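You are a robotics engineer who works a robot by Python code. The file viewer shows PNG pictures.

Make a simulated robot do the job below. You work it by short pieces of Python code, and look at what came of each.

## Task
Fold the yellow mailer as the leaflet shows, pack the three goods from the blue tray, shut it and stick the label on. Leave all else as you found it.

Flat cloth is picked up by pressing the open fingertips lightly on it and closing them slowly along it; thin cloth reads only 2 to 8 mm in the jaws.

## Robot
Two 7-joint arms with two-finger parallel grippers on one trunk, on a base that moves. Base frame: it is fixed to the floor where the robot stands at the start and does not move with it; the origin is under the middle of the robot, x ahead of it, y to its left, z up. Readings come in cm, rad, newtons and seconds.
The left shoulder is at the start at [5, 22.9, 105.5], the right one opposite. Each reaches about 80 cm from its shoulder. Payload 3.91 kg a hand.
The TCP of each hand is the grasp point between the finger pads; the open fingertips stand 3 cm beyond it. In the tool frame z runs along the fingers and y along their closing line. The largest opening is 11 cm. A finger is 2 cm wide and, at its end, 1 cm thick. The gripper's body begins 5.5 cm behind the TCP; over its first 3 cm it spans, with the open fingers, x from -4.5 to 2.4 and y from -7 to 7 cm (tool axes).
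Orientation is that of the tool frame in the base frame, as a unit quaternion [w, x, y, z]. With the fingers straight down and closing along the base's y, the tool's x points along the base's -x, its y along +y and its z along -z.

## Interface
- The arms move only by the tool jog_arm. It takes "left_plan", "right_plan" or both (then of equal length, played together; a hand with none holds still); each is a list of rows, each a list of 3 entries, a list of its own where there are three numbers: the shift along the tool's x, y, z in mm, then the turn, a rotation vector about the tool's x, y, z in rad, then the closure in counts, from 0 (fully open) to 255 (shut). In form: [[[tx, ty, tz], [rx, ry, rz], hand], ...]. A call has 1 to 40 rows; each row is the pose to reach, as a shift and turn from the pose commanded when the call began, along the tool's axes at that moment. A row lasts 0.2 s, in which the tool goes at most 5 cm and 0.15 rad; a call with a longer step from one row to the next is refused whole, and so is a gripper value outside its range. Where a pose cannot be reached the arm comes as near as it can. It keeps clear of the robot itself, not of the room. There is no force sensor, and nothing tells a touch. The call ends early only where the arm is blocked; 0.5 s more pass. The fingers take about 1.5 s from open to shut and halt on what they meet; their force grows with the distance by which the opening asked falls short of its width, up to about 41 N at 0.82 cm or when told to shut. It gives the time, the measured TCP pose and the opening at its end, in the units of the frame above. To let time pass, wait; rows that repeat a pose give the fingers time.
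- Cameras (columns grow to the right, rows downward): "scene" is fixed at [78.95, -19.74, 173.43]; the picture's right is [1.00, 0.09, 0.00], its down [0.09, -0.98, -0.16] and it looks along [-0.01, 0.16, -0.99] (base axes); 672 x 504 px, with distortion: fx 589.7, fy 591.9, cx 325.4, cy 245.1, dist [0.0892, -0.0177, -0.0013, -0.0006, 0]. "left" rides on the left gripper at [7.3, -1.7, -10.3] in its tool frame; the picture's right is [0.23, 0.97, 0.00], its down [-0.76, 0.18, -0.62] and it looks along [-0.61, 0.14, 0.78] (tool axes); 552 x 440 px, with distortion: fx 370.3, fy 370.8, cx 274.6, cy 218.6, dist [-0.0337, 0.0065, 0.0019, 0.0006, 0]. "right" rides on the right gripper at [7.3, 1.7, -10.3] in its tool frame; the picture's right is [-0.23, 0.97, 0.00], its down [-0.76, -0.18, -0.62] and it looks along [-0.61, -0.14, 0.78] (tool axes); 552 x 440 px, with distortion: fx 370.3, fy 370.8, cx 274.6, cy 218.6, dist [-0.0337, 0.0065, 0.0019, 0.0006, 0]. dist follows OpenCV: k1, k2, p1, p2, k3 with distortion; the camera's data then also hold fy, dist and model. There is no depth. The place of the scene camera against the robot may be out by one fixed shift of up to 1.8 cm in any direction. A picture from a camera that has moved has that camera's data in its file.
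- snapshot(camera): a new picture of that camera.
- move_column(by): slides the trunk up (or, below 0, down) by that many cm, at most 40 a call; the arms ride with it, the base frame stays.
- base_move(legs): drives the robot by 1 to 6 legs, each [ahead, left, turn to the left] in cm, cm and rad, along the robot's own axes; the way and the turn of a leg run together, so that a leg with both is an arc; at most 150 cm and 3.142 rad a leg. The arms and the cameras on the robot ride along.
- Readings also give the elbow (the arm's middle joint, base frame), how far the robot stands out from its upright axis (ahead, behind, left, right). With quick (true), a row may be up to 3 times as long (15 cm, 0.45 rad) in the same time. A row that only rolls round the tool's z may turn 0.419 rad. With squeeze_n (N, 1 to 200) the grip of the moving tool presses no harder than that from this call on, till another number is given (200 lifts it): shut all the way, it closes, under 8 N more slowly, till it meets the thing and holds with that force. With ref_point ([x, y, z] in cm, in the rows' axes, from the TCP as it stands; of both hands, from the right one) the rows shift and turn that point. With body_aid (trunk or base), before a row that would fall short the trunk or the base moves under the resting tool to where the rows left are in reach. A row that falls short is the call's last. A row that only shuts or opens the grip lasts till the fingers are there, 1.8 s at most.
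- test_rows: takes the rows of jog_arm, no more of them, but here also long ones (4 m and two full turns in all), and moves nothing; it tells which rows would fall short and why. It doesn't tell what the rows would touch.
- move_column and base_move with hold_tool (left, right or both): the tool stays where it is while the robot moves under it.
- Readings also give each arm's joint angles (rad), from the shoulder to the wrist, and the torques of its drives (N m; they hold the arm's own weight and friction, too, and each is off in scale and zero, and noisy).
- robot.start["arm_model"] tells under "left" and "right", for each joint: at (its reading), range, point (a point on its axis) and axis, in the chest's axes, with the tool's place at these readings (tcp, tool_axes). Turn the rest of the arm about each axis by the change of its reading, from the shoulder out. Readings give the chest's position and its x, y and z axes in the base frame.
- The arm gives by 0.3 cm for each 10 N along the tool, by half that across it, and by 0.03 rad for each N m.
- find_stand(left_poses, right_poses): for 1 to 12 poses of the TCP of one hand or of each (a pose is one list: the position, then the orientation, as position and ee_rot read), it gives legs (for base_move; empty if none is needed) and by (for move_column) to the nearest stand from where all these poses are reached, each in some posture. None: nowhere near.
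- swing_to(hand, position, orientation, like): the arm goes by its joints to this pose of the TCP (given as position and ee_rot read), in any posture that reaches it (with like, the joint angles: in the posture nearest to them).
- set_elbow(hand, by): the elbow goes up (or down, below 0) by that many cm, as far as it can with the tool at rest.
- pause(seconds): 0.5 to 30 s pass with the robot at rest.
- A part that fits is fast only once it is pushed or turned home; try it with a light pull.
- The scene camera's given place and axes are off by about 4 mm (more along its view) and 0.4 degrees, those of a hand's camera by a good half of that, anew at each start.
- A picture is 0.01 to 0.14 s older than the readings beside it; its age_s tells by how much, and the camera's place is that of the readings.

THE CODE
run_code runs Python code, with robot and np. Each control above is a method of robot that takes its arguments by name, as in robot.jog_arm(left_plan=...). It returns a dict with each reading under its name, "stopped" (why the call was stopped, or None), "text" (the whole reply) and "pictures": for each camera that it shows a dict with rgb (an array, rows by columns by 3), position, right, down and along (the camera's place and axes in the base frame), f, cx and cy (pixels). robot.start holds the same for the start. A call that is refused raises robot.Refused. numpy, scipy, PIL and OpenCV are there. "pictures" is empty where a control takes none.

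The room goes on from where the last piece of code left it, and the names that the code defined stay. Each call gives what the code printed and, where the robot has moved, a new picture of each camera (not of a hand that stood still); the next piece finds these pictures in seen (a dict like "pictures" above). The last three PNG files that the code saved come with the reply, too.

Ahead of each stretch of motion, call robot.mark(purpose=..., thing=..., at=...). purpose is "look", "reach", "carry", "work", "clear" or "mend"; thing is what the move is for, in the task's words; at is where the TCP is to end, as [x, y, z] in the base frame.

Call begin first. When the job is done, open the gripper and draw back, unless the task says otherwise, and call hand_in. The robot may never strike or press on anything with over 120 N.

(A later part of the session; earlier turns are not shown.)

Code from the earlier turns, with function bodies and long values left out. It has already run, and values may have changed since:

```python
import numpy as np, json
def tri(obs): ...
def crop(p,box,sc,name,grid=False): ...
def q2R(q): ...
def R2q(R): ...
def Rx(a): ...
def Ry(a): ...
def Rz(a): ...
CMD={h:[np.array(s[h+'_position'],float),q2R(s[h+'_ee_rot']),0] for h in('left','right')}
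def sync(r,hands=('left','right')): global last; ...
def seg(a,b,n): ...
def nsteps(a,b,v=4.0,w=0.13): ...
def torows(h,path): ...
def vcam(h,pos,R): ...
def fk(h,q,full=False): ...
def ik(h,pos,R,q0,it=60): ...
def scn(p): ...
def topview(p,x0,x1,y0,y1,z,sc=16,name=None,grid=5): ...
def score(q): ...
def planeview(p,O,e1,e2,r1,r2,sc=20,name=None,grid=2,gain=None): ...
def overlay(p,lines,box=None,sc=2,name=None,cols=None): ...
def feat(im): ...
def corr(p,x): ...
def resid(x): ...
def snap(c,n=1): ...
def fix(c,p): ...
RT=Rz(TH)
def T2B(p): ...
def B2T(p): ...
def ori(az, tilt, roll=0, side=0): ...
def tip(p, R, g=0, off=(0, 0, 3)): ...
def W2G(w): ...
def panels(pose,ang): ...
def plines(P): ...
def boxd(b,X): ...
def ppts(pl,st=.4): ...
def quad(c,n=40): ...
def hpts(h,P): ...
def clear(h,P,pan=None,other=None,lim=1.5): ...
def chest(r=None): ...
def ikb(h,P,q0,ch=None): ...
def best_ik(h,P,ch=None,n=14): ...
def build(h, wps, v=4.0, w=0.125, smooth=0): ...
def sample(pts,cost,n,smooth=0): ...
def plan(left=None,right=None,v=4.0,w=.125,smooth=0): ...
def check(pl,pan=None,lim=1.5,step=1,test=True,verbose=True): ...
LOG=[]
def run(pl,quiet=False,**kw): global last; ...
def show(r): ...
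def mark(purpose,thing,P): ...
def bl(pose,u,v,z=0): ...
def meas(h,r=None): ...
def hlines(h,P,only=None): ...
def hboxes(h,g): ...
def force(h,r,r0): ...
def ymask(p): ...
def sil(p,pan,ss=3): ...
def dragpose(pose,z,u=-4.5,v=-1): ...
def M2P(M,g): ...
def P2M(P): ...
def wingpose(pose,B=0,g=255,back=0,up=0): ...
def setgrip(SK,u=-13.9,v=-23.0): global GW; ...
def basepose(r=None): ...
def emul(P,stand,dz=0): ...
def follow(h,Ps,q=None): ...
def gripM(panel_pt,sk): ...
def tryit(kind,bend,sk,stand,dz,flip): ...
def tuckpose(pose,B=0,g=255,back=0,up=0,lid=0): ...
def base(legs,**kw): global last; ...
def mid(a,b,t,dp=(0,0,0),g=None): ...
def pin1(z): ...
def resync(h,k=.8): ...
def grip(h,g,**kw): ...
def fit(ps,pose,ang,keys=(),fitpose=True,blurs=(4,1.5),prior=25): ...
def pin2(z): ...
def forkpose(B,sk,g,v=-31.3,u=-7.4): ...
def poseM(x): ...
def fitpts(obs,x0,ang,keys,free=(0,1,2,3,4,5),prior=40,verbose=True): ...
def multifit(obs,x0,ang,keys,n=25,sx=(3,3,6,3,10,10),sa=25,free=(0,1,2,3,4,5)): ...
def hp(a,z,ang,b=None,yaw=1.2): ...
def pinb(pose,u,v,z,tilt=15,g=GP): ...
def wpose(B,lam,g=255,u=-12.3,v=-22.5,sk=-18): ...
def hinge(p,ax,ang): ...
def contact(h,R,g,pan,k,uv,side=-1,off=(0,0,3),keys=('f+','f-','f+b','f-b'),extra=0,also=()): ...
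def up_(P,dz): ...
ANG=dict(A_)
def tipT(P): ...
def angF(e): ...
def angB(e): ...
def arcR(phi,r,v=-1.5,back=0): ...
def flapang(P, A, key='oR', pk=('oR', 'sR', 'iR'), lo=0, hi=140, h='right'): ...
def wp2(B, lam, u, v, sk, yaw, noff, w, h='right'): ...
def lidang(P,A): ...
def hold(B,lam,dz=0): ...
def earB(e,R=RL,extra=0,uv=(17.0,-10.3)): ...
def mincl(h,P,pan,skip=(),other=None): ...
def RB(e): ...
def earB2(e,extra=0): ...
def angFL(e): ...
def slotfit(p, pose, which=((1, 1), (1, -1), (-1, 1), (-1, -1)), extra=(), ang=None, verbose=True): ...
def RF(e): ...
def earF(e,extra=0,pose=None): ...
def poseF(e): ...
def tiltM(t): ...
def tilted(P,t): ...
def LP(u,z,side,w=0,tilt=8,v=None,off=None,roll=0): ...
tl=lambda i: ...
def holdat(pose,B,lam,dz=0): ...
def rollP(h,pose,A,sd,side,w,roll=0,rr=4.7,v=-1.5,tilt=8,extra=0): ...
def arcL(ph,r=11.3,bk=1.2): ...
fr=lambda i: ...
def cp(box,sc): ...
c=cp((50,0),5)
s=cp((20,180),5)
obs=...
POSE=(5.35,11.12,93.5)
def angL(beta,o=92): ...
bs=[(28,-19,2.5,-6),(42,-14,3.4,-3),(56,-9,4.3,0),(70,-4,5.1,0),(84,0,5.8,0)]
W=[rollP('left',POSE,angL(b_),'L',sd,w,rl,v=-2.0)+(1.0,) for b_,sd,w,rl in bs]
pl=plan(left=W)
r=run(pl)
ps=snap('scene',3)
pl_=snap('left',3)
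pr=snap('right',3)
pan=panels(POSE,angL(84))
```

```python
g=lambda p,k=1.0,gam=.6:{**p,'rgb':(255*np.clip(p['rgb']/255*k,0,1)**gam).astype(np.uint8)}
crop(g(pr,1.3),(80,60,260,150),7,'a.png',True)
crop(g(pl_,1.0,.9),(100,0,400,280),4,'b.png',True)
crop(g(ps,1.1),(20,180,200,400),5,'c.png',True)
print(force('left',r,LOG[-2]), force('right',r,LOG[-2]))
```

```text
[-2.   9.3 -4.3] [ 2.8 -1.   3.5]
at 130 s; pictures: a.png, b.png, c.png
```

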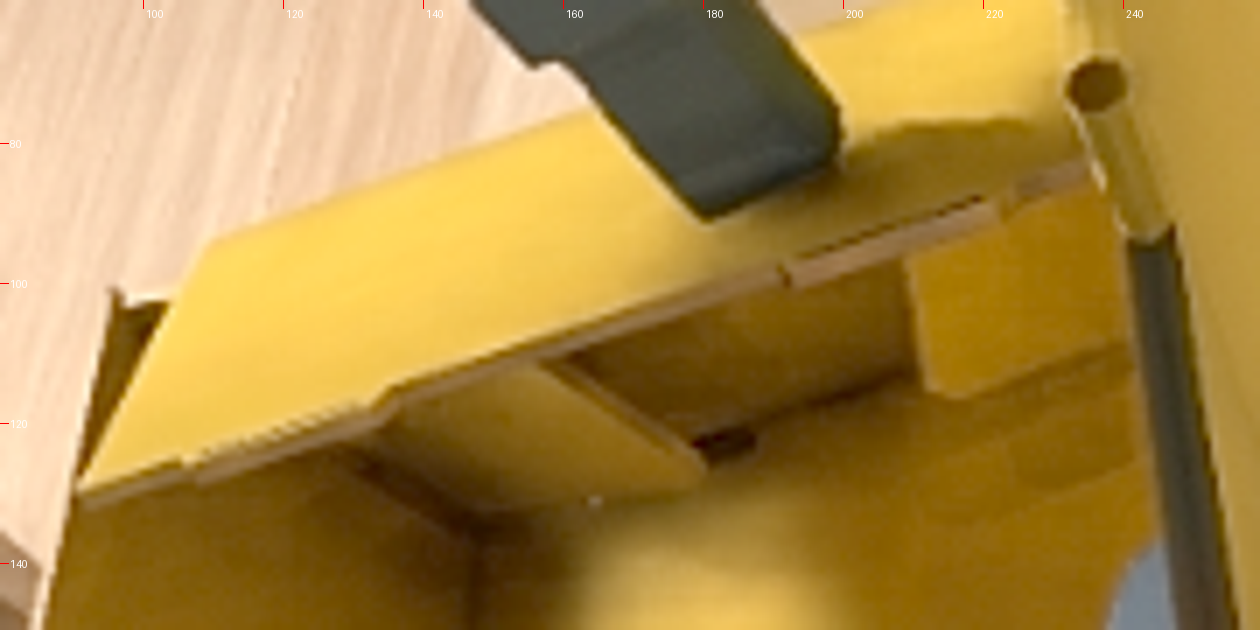

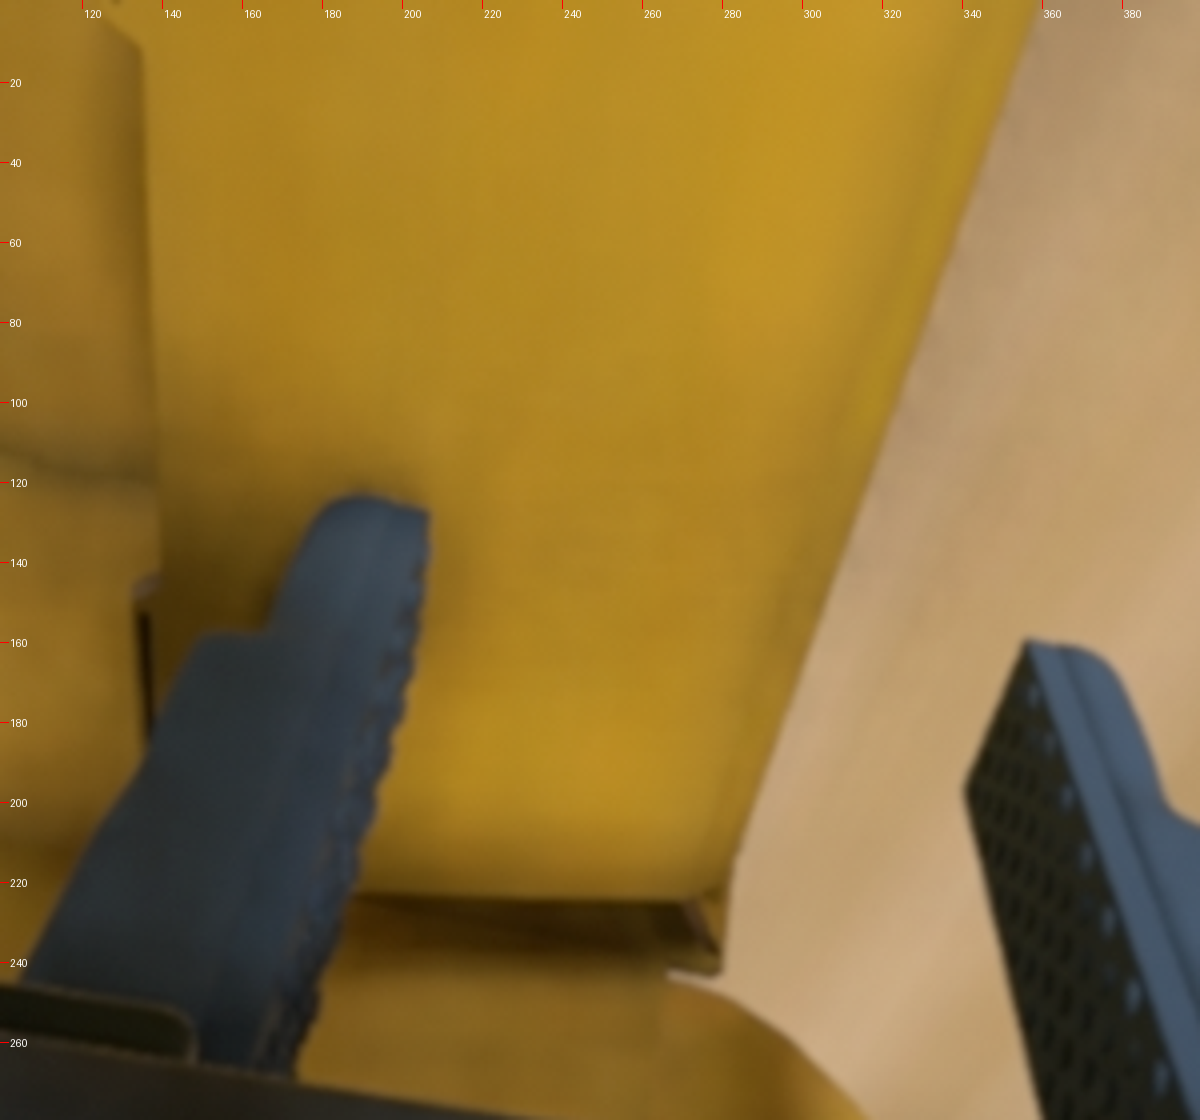

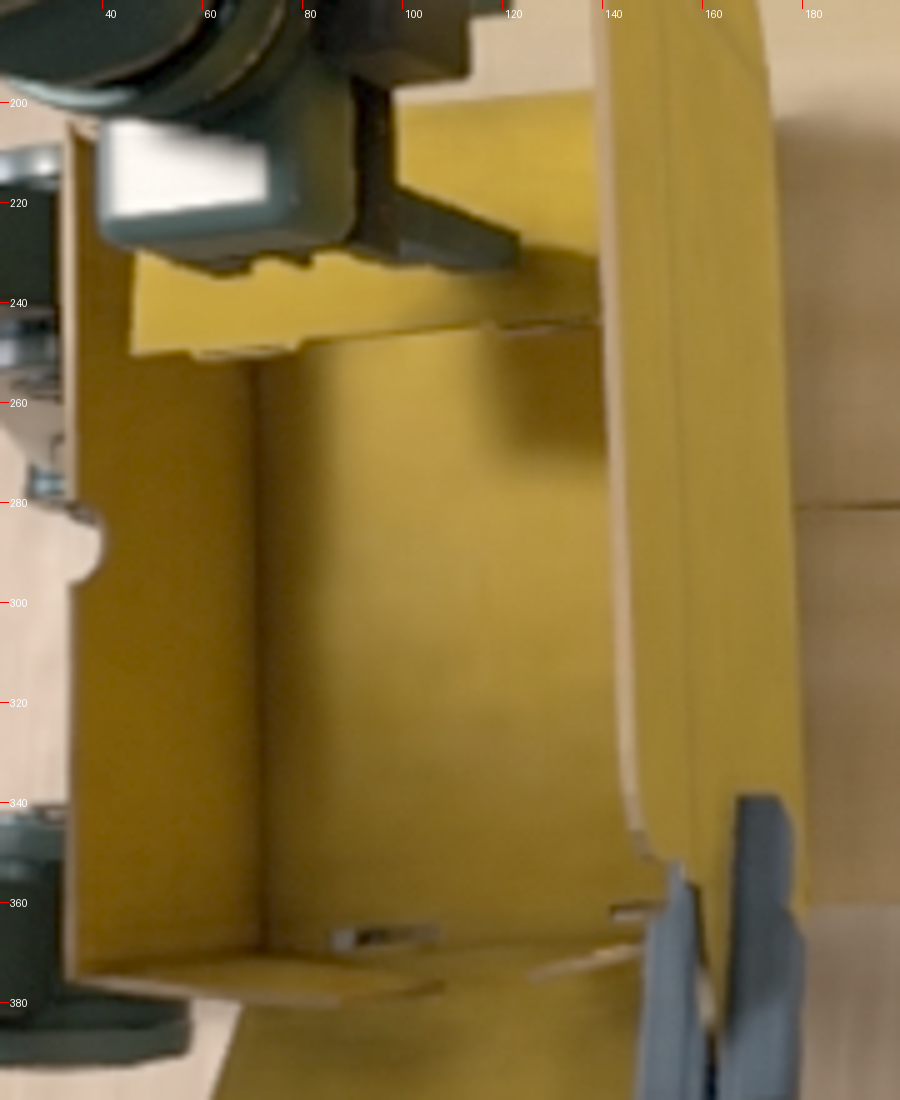

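```python
c=cp((80,60),7);s=cp((20,180),5);l=cp((100,0),4)
obs=[(pr,'iL',(25.6,6.9,-.3),c(78,488)),(pr,'sL',(18.9,7.2,-.3),c(211,244)),(pr,'eFL',(18.65,7.95,0),c(703,478)),(pr,'F',(11.55,14,0),c(120,303)),(pr,'base',(11.55,7.25,0),c(476,530)),
(pr,'eBL',(18.65,-7.95,0),c(925,385)),(pr,'base',(11.3,2.4,0),c(757,437)),(pr,'iL',(25.6,-2.4,-.3),c(780,268)),(pr,'iL',(25.6,2.4,-.3),c(392,387)),
(ps,'iL',(25.6,6.9,-.3),s(132,355)),(ps,'F',(11.55,14,-.15),s(72,125)),(ps,'F',(-11.55,14,-.15),s(70,977)),(ps,'base',(-11.3,5.5,0),s(331,938)),(ps,'base',(-11.3,2.4,0),s(438,933)),(ps,'base',(-11.3,-2.4,0),s(611,912)),(ps,'base',(-11.55,7.25,0),s(265,950)),
(pl_,'iL',(25.6,-2.4,-.3),l(160,573)),(pl_,'iL',(25.6,2.4,-.3),l(141,47)),(pl_,'sL',(18.9,-7.2,-.3),l(716,897)),(pl_,'B',(11.55,-13.95,-.3),l(720,975))]
x,a=fitpts(obs,POSE,{**angL(80),'eFL':120,'eBL':110},['oL','sL','iL','eFL','eBL','F','B'],free=(0,1,2))
x,a=fitpts(obs,POSE,{**angL(80),'eFL':120,'eBL':110},['oL','sL','iL','eFL','eBL','F','B'],free=(0,1,2,3,4,5))
pan=panels(poseM(x),a)
overlay(g(pr,1.3),plines(pan),(60,20,300,180),5,'a.png')
for k,uv in(('eFL',(16.2,13.5)),('eFL',(18.65,12.2)),('eBL',(16.2,-13.5)),('eBL',(18.65,-12.2))):
    X=pan[k][0]@[*uv,0,1];print(k,uv,'in base',(np.linalg.inv(pan['base'][0])@X)[:3].round(2),'in inner wall',(np.linalg.inv(pan['iL'][0])@X)[:3].round(2))
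```

```text
[ 5.13 11.1  94.18  0.    0.    0.  ] {'B': 70.0, 'lid': 14.0, 'tuck': 0.0, 'F': 70.2, 'eFR': 82.0, 'eFL': 119.3, 'eBR': 82.0, 'oR': 45.2, 'sR': 3.0, 'iR': 3.0, 'eBL': 115.8, 'oL': 97.8, 'sL': 35.6, 'iL': 34.3} 
res [0.7 2.3 0.2 3.8 3.5 0.  0.8 1.5 1.3 0.3 1.9 0.9 0.7 1.1 0.5 1.6 1.2 0.5
 2.  1.1]
[ 5.23 11.03 94.31  0.17 -0.68  1.05] {'B': 70.6, 'lid': 14.0, 'tuck': 0.0, 'F': 70.0, 'eFR': 82.0, 'eFL': 119.4, 'eBR': 82.0, 'oR': 45.2, 'sR': 3.0, 'iR': 3.0, 'eBL': 115.4, 'oL': 98.3, 'sL': 34.0, 'iL': 35.9} 
res [1.2 1.3 0.4 2.4 3.2 0.  0.5 2.4 1.1 0.3 1.5 0.5 1.4 0.8 0.6 2.2 0.7 0.2
 1.4 0.2]
eFL (16.2, 13.5) in base [9.14 5.75 6.94] in inner wall [20.62  5.75  0.09]
eFL (18.65, 12.2) in base [7.94 3.3  6.45] in inner wall [21.69  3.3   0.81]
eBL (16.2, -13.5) in base [ 9.42 -5.53  6.98] in inner wall [20.35 -5.53 -0.  ]
eBL (18.65, -12.2) in base [ 8.37 -3.01  6.49] in inner wall [21.28 -3.01  0.69]
at 130 s; pictures: a.png
```

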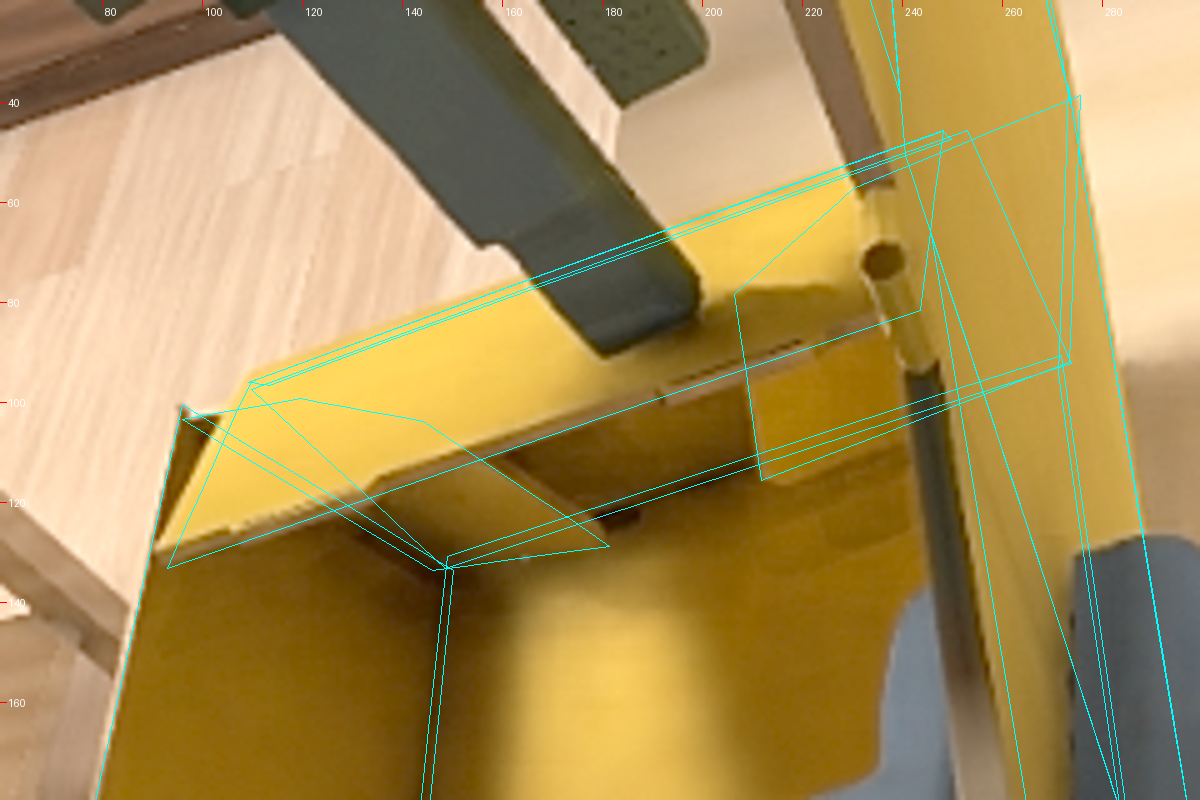

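```python
POSE=(5.17,11.07,94.2);ANG.update({'B':70,'F':70,'lid':12,'oL':98,'sL':35,'iL':35,'eFL':119,'eBL':116,'eFR':82,'eBR':82})
pan=panels(POSE,ANG);Mb=pan['base'][0]
for k,sv in(('eFR',1),('eBR',-1)):
    for uv in((16.2,13.5),(17.4,12.85),(18.65,12.2)):print(k,uv,(np.linalg.inv(Mb)@pan[k][0]@[-uv[0],sv*uv[1],-.15,1])[:3].round(2))
def RP(u,v,z,w,tilt=0,side=0,pose=None):
    pose=pose or POSE;return tip(bl(pose,u,v,z),ori(pose[2],tilt,180,side),W2G(w))
C0=tuple(CMD['right'])
Q0=(C0[0],C0[1],W2G(2.2));Q1=(C0[0]+RT.apply([-.2,-4,1.0]),C0[1],W2G(4));Q2=mid((C0[0]+RT.apply([-.5,-9,.8]),C0[1],W2G(5)),RP(-18,-8,14,5,50),.4)
Q3=RP(-18,-2.5,13.5,6.5,28);Q4=RP(-13.2,0,10.8,7,6);Q5=RP(-12.3,0,9,7,0)
pl=plan(right=[Q0,Q1+(3,),Q2,Q3,Q4,Q5+(2,)],smooth=1)
for i,P in enumerate(pl['right']):print(i,tipT(P),int(P[2]),clear('right',P,pan,CMD['left'],1.3))
check(pl,None,verbose=False)
```

```text
eFR (16.2, 13.5) [-12.2    5.16   7.16]
eFR (17.4, 12.85) [-12.36   3.82   6.95]
eFR (18.65, 12.2) [-12.54   2.43   6.77]
eBR (16.2, 13.5) [-12.2   -5.16   7.16]
eBR (17.4, 12.85) [-12.36  -3.82   6.95]
eBR (18.65, 12.2) [-12.54  -2.43   6.77]
0 [15.9  2.1 15.5] 216 ['f+/lid 0.0', 'f+/wR -0.0', 'f+b/wR -0.2', 'body/wR 1.3']
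1 [15.8  0.4 15.8] 183 ['f+/lid 0.6', 'f+/wR 0.4', 'f+b/wR 0.3']
2 [15.5 -2.6 15.9] 157 ['f+/wR 0.4', 'f+b/wR 0.5']
3 [14.8 -5.4 15.4] 138 ['f+/wR 0.2']
4 [13.7 -6.4 14.8] 131 ['f+/wR 0.9']
5 [12.5 -6.4 14.4] 124 ['f+/wR 1.2']
6 [11.2 -6.5 14.1] 117 []
7 [ 9.9 -6.5 13.7] 110 []
8 [ 8.8 -6.  13.1] 103 []
9 [ 7.8 -4.8 12.4] 100 []
10 [ 7.  -3.4 11.5] 96 []
11 [ 6.3 -2.2 10.4] 93 []
12 [ 6.1 -1.2  9. ] 93 []
right rows 13 min joint margin 0.63 end q [ 1.8   0.61 -1.87  1.75 -1.42  1.38 -0.54]
every row is in reach
at 130 s; pictures: scene
```

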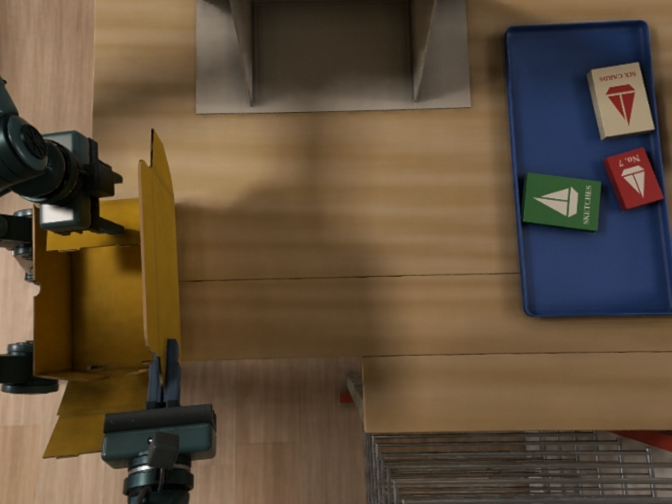

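```python
Q0=(C0[0],C0[1],W2G(1.6));Q1=(C0[0]+RT.apply([.3,-4.5,1.2]),C0[1],W2G(3.8));Q2=mid((C0[0]+RT.apply([.3,-10.3,1.2]),C0[1],W2G(5)),RP(-19,-9,14.5,5,50),.3)
Q3=RP(-19,-3,13.8,6.3,30);Q4=RP(-13.4,0,11,6.8,7);Q5=RP(-12.35,0,8.9,6.8,0)
sv=CMD['right'];CMD['right']=list(Q0)
pl=plan(right=[Q1+(3,),Q2,Q3,Q4,Q5+(2,)],smooth=1);CMD['right']=sv
pl['right']=[Q0]+pl['right']
pan7=panels(POSE,{**ANG,'lid':6})
for i,P in enumerate(pl['right']):print(i,tipT(P),int(P[2]),clear('right',P,pan7,CMD['left'],1.0))
mark('reach','right ears of the yellow mailer',pl['right'][-1])
r=run(pl)
ps=snap('scene',3);pl_=snap('left',3);pr=snap('right',3)
overlay(g(ps,1.1),plines(pan7),(0,140,280,460),3.2,'a.png')
overlay(g(pr,1.1,.8),plines(pan7),None,1.8,'b.png')
```

```text
0 [16.   2.6 15.3] 218 ['f+/lid -0.2', 'f+b/lid 0.9', 'f+/wR -0.2', 'f+b/wR -0.6', 'body/wR 0.8']
1 [16.1 -0.4 16. ] 185 ['f+/wR -0.5', 'f+b/wR -0.7']
2 [16.1 -3.8 16.2] 158 ['f+/wR -0.2']
3 [15.6 -6.6 15.9] 138 []
4 [14.5 -7.5 15.4] 132 []
5 [13.1 -7.5 14.9] 125 []
6 [11.7 -7.5 14.4] 118 []
7 [10.3 -7.4 13.9] 112 []
8 [ 9.1 -6.6 13.3] 107 []
9 [ 8.  -5.2 12.5] 103 []
10 [ 7.  -3.6 11.5] 100 []
11 [ 6.3 -2.2 10.4] 98 []
12 [ 6.1 -1.2  8.9] 98 []
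t 133.6 stopped None chest [2.29, -17.4, 117.42]
left tipT [ 6.8  21.11  7.84] errT [ 0.05 -0.03  0.29] 0.015 w 5.81 q [ 1.88  0.45 -2.01  1.78 -1.49  1.18 -1.79] tau [7.49, 0.69, 4.32, -0.92, 0.21, 0.45, -0.13]
right tipT [ 6.09 -1.39  8.84] errT [ 0.   -0.14 -0.06] 0.006 w 6.85 q [ 1.79  0.62 -1.87  1.75 -1.42  1.38 -0.55] tau [14.3, -1.25, 5.66, -0.17, 0.07, -0.16, 0.01]
at 134 s; pictures: scene, right, a.png, b.png
```

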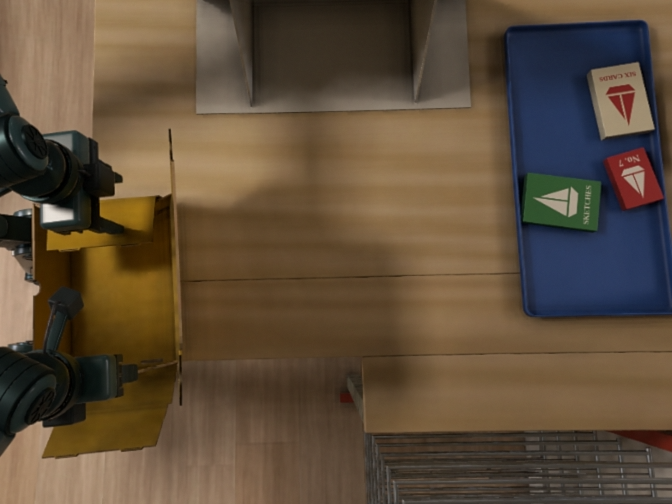

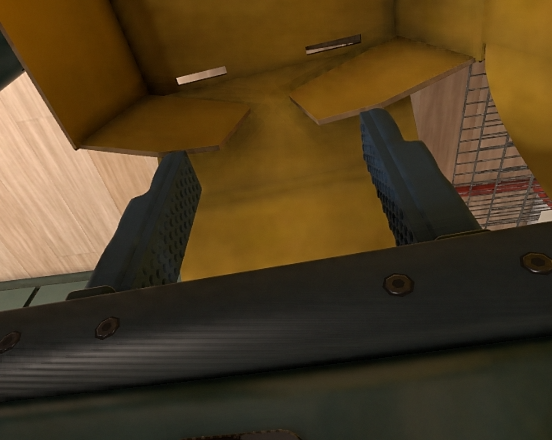

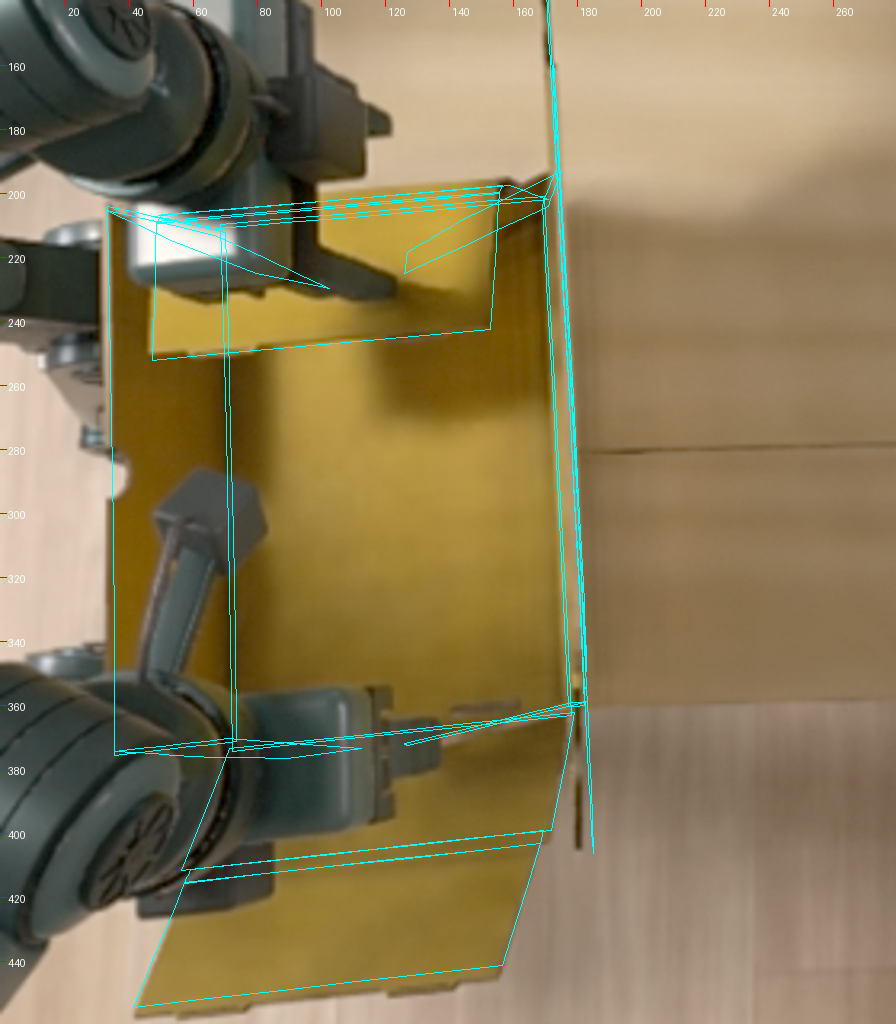

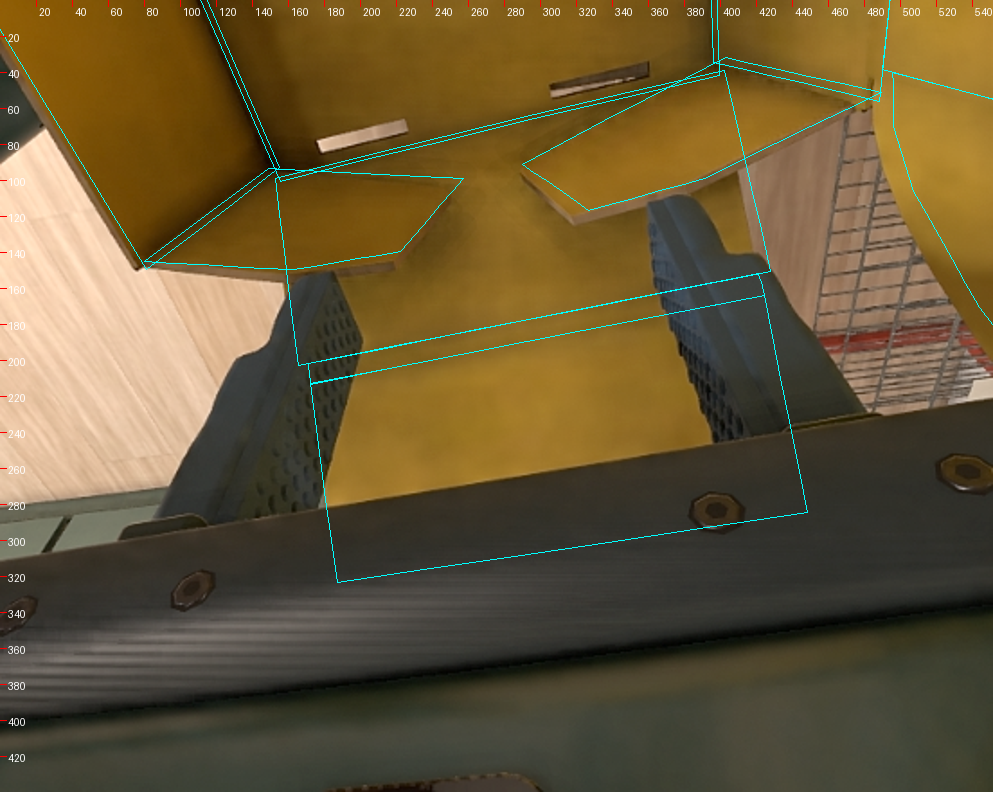

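```python
crop(g(pr,1.3,.7),(60,40,280,170),5,'a.png',True)
crop(g(pr,1.3,.7),(280,10,500,140),5,'b.png',True)
```

```text
at 134 s; pictures: a.png, b.png
```

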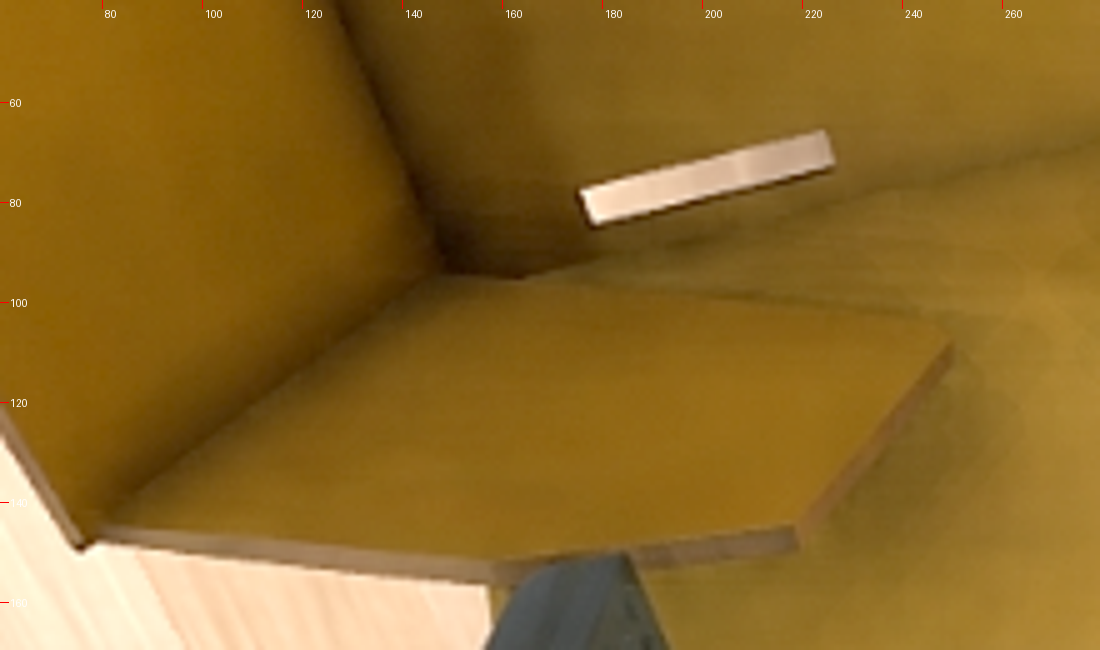

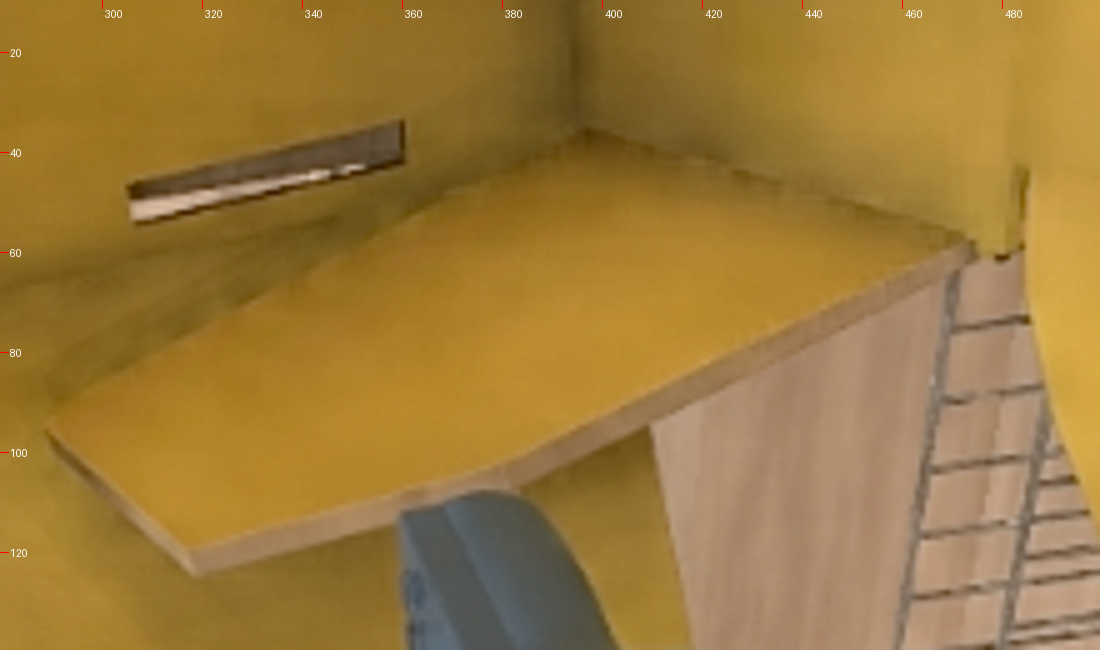

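```python
c=cp((60,40),5);d=cp((280,10),5)
obs=[(pr,'base',(-11.3,5.5,-.1),c(587,208)),(pr,'base',(-11.3,2.4,-.1),c(830,146)),(pr,'base',(-11.3,-2.4,-.1),d(131,205)),(pr,'base',(-11.3,-5.5,-.1),d(405,142)),
(pr,'F',(-11.55,14,-.15),c(85,545)),(pr,'eFR',(-18.65,12.2,0),c(795,526)),(pr,'eFR',(-16.2,13.5,0),c(495,563)),(pr,'eFR',(-18.65,7.95,0),c(950,342)),
(pr,'eBR',(-18.65,-12.2,0),d(192,550)),(pr,'eBR',(-16.2,-13.5,0),d(503,462)),(pr,'eBR',(-18.65,-7.95,0),d(50,428)),(pr,'eBR',(-11.7,-13.85,0),d(967,240))]
x,a=fitpts(obs,POSE,ANG,['eFR','eBR','F','B'],free=(0,1,2))
x3,a3=x,a
x,a=fitpts(obs,POSE,ANG,['eFR','eBR','F','B'],free=(0,1,2,3))
pan=panels(poseM(x3),a3);Mb=pan['base'][0]
for k,sv in(('eFR',1),('eBR',-1)):
    for uv in((16.2,13.5),(17.4,12.85),(18.65,12.2)):print(k,uv,(np.linalg.inv(Mb)@pan[k][0]@[-uv[0],sv*uv[1],-.15,1])[:3].round(2))
m=meas('right')
for s_ in(1,-1):print((np.linalg.inv(Mb)@[*(m[0]+m[1].apply([0,s_*(6.85/2+.5),3])),1])[:3].round(2))
```

```text
[ 5.06 11.09 93.69  0.    0.    0.  ] {'B': 71.9, 'lid': 12.0, 'tuck': 0.0, 'F': 70.0, 'eFR': 79.4, 'eFL': 119.0, 'eBR': 80.6, 'oR': 45.2, 'sR': 3.0, 'iR': 3.0, 'eBL': 116.0, 'oL': 98.0, 'sL': 35.0, 'iL': 35.0} 
res [0.6 0.9 0.4 0.2 2.7 0.6 0.7 3.9 1.  1.4 3.6 3.8]
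[ 5.03 11.   93.72 -0.31  0.    0.  ] {'B': 71.3, 'lid': 12.0, 'tuck': 0.0, 'F': 69.4, 'eFR': 79.1, 'eFL': 119.0, 'eBR': 80.3, 'oR': 45.2, 'sR': 3.0, 'iR': 3.0, 'eBL': 116.0, 'oL': 98.0, 'sL': 35.0, 'iL': 35.0} 
res [0.8 1.2 0.3 1.5 1.8 1.  0.5 3.2 0.5 1.  3.1 1.7]
eFR (16.2, 13.5) [-12.4    5.19   7.14]
eFR (17.4, 12.85) [-12.62   3.86   6.94]
eFR (18.65, 12.2) [-12.85   2.48   6.75]
eBR (16.2, 13.5) [-12.31  -4.94   7.07]
eBR (17.4, 12.85) [-12.51  -3.61   6.83]
eBR (18.65, 12.2) [-12.72  -2.24   6.59]
[-12.51  -4.15   8.86]
[-12.55   3.7    8.82]
at 134 s; pictures: none, as the robot has not moved
```

```python
POSE=(5.05,11.07,93.7);ANG.update({'B':71.5,'F':70,'eFR':79.4,'eBR':80.5,'lid':8})
def earpt(th): t=np.radians(th);return 7.4+5.45*np.sin(t)-5.85*np.cos(t),-.15+5.45*np.cos(t)+5.85*np.sin(t)
Rr=[RP(-12.45,.1,7.9,6.5),RP(-12.45,.1,7.15,6.3)]
for th in(18,15.5,13,10.5,8,5.5,3,.5):
    vv,zz=earpt(th);Rr.append(RP(np.interp(th,[0,18],[-11.8,-12.42]),.05,zz-.05,2*vv-1.5))
L0=tuple(CMD['left'])
Le=(L0[0]+RT.apply([0,.1,.6]),L0[1],L0[2])
Lf=rollP('left',POSE,angL(88,91),'L',0,5.8,0,v=-2.35,tilt=11)
n=len(Rr);Ll=[L0,mid(L0,Le,.5),Le,Le,Le]+[mid(Le,Lf,t) for t in(.1,.25,.5,.75,1)]
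for a_,b_ in zip(Ll,Rr):print(tipT(a_),tipT(b_),int(b_[2]))
up=dict(ANG,B=90,F=90,lid=0,oL=91,sL=44,iL=44,eFL=90,eBL=90,eFR=88,eBR=88)
print(clear('left',Lf,panels(POSE,up),Rr[-1],1.5),clear('right',Rr[-1],panels(POSE,up),Lf,1.5))
mark('work','right ears of the yellow mailer',Rr[-1])
r=run({'left':Ll,'right':Rr},squeeze_n=200)
ps=snap('scene',3);pl_=snap('left',3);pr=snap('right',3)
pan=panels(POSE,up)
overlay(g(ps,1.1),plines(pan),(0,140,280,460),3.2,'a.png')
overlay(g(pr,1.1,.8),plines(pan),None,1.8,'b.png')
overlay(g(pl_,1,.9),plines(pan),None,1.8,'c.png')
```

```text
[ 6.7 21.2  7.6] [ 5.8 -1.4  7.9] 105
[ 6.7 21.2  7.9] [ 5.8 -1.4  7.2] 109
[ 6.7 21.3  8.2] [ 5.8 -1.3  6.8] 127
[ 6.7 21.3  8.2] [ 5.8 -1.2  6.6] 141
[ 6.7 21.3  8.2] [ 5.8 -1.2  6.4] 154
[ 6.7 21.3  8.1] [ 5.8 -1.1  6.2] 167
[ 6.7 21.3  7.9] [ 5.8 -1.   6. ] 180
[ 6.7 21.3  7.7] [ 5.8 -0.9  5.8] 193
[ 6.7 21.3  7.5] [ 5.8 -0.8  5.5] 204
[ 6.7 21.2  7.3] [ 5.8 -0.7  5.3] 216
['f+/oL 1.5', 'f-/iL 0.3'] ['body/lid 1.1', 'f+/eFR 1.3', 'f-/eFR -0.1', 'f+/eBR -0.1', 'f-/eBR 1.4', 'body/wR 1.1']
t 135.9 stopped None chest [2.07, -17.34, 117.47]
left tipT [ 6.76 21.32  7.32] errT [0.   0.08 0.01] 0.007 w 5.81 q [ 1.89  0.45 -2.03  1.83 -1.56  1.16 -1.72] tau [9.86, -0.38, 7.12, -1.23, -0.2, -0.22, 0.03]
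right tipT [ 5.81 -0.79  5.68] errT [ 0.03 -0.06  0.38] 0.007 w 1.64 q [ 1.73  0.6  -1.89  1.75 -1.48  1.32 -0.51] tau [9.6, -2.83, 2.69, -0.07, -0.09, -0.63, 0.1]
at 136 s; pictures: scene, right, left, a.png, b.png, c.png
```

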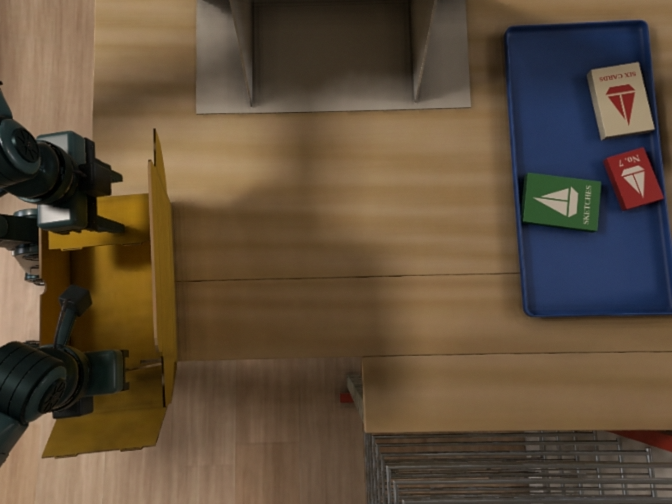

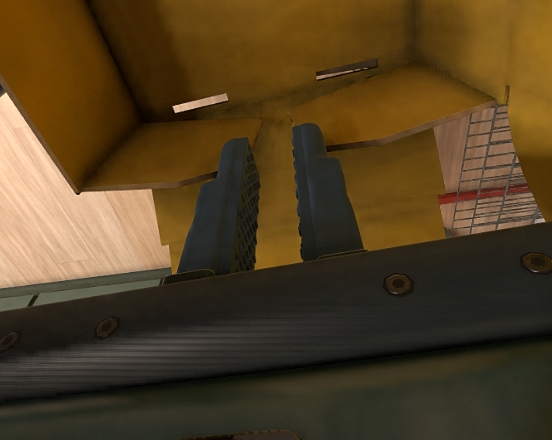

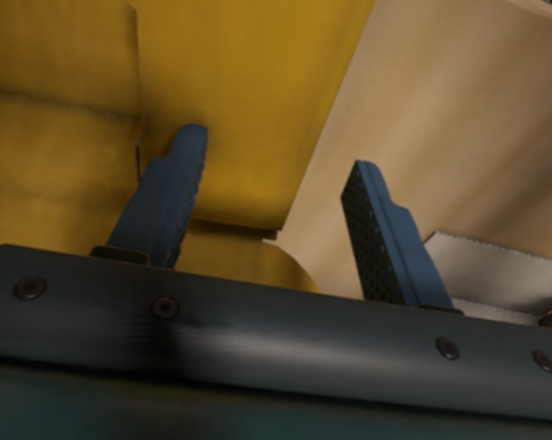

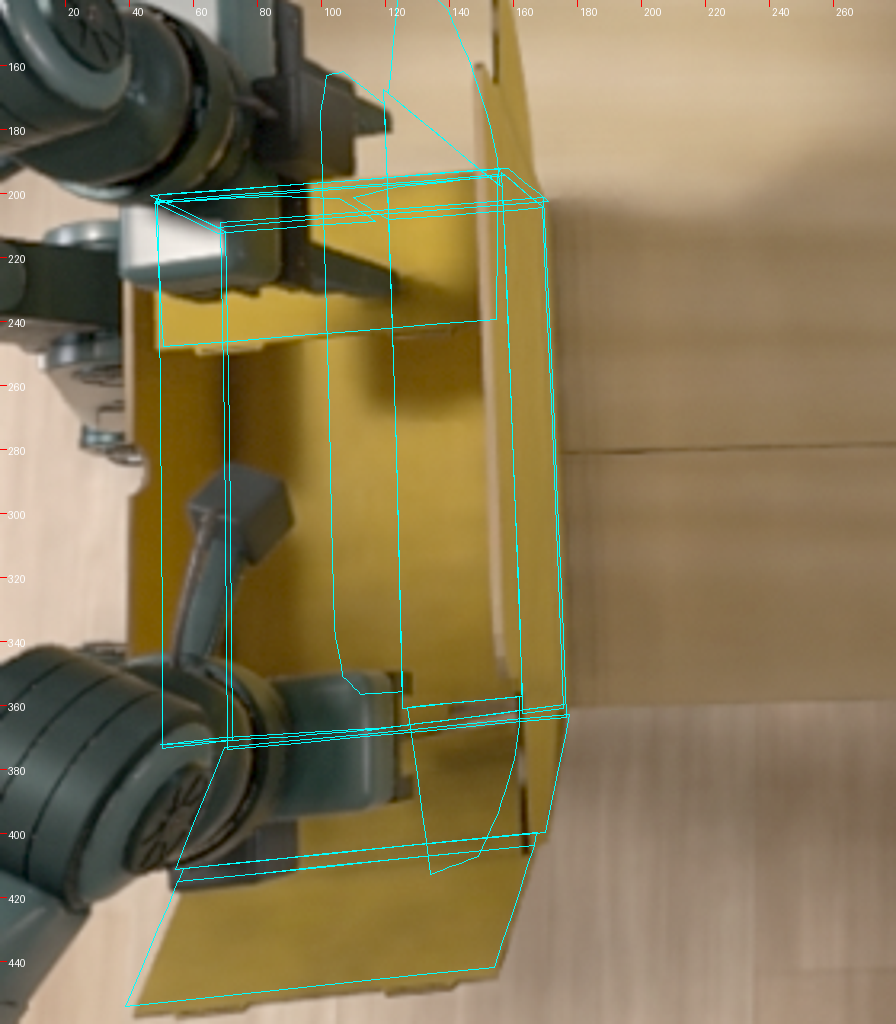

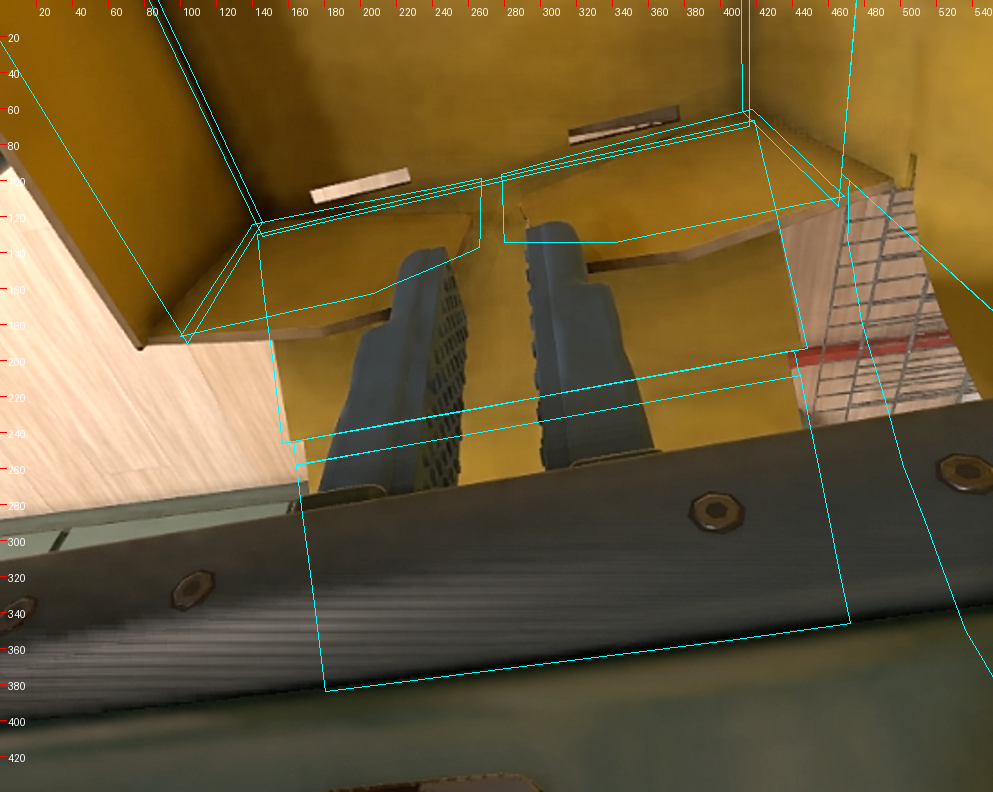

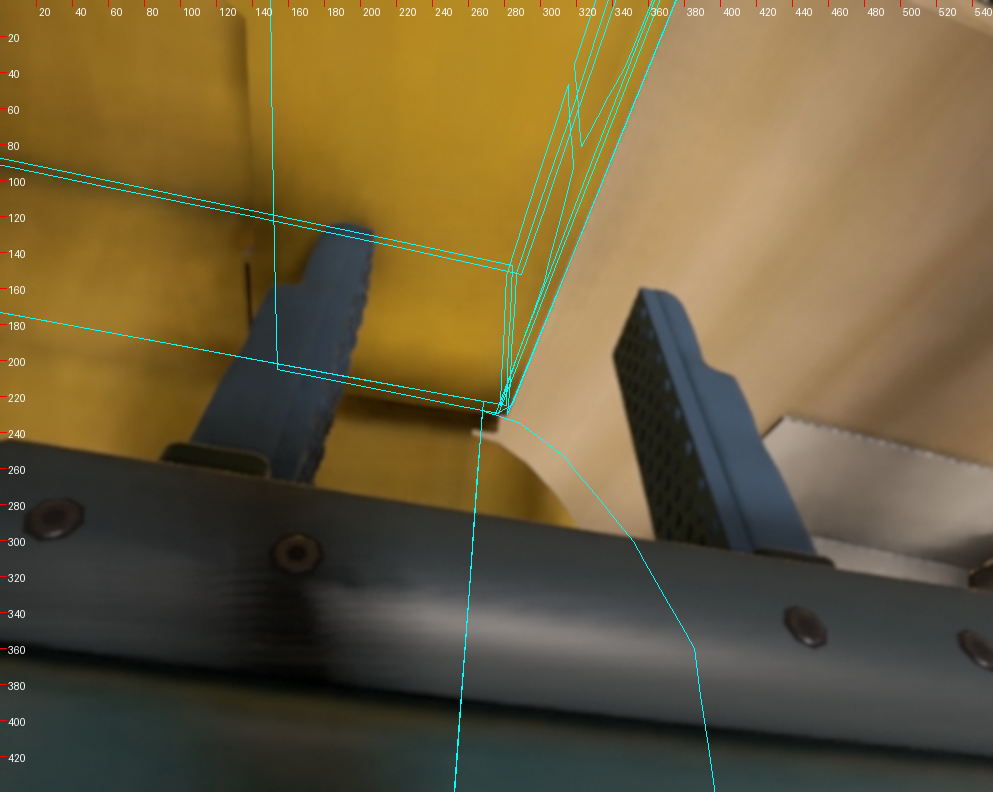

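```python
crop(g(pr,1.3,.7),(60,80,290,210),5,'a.png',True)
crop(g(pr,1.3,.7),(280,40,530,170),4.6,'b.png',True)
crop(g(pl_,1.1,.7),(180,180,330,270),8,'c.png',True)
```

```text
Traceback (most recent call last):
  File "code116", line 2, in <module>
    crop(g(pr,1.3,.7),(280,40,530,170),4.6,'b.png',True)
    ~~~~^^^^^^^^^^^^^^^^^^^^^^^^^^^^^^^^^^^^^^^^^^^^^^^^
  File "code2", line 26, in crop
    im=Image.fromarray(rgb).crop(box); im=im.resize((im.width*sc,im.height*sc),Image.BICUBIC)
                                          ~~~~~~~~~^^^^^^^^^^^^^^^^^^^^^^^^^^^^^^^^^^^^^^^^^^
TypeError: 'float' object cannot be interpreted as an integer
at 136 s; pictures: a.png
```

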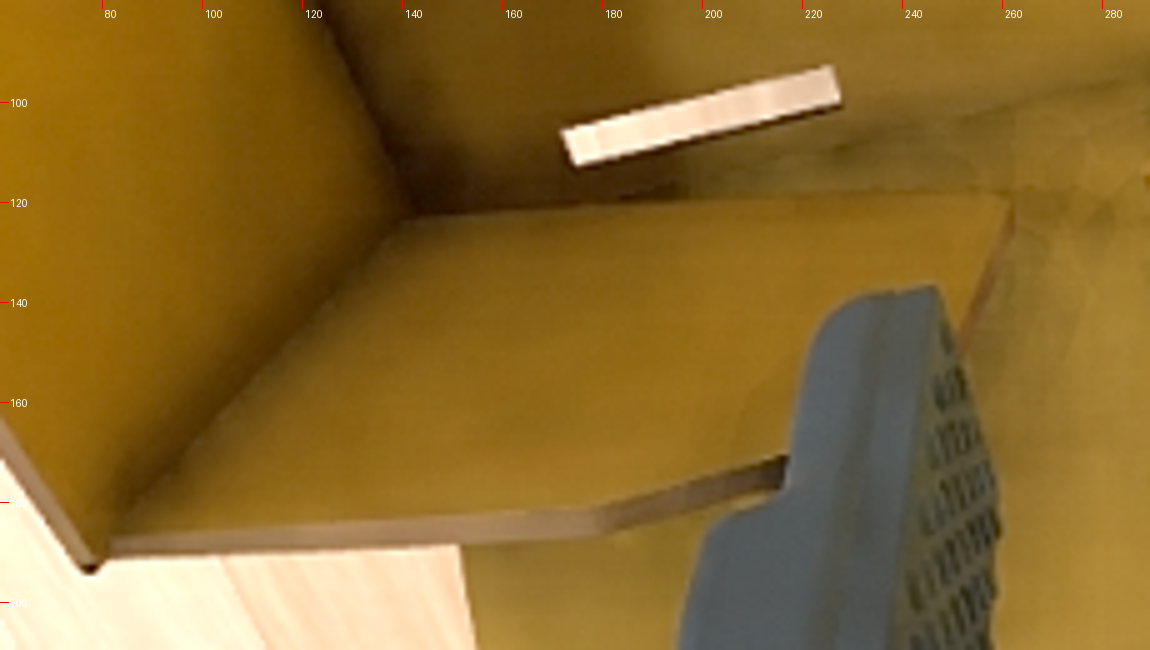

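```python
crop(g(pr,1.3,.7),(280,40,530,170),5,'b.png',True)
crop(g(pl_,1.1,.7),(180,180,330,270),8,'c.png',True)
crop(g(ps,1.1),(20,180,200,400),5,'a.png',True)
```

```text
at 136 s; pictures: b.png, c.png, a.png
```

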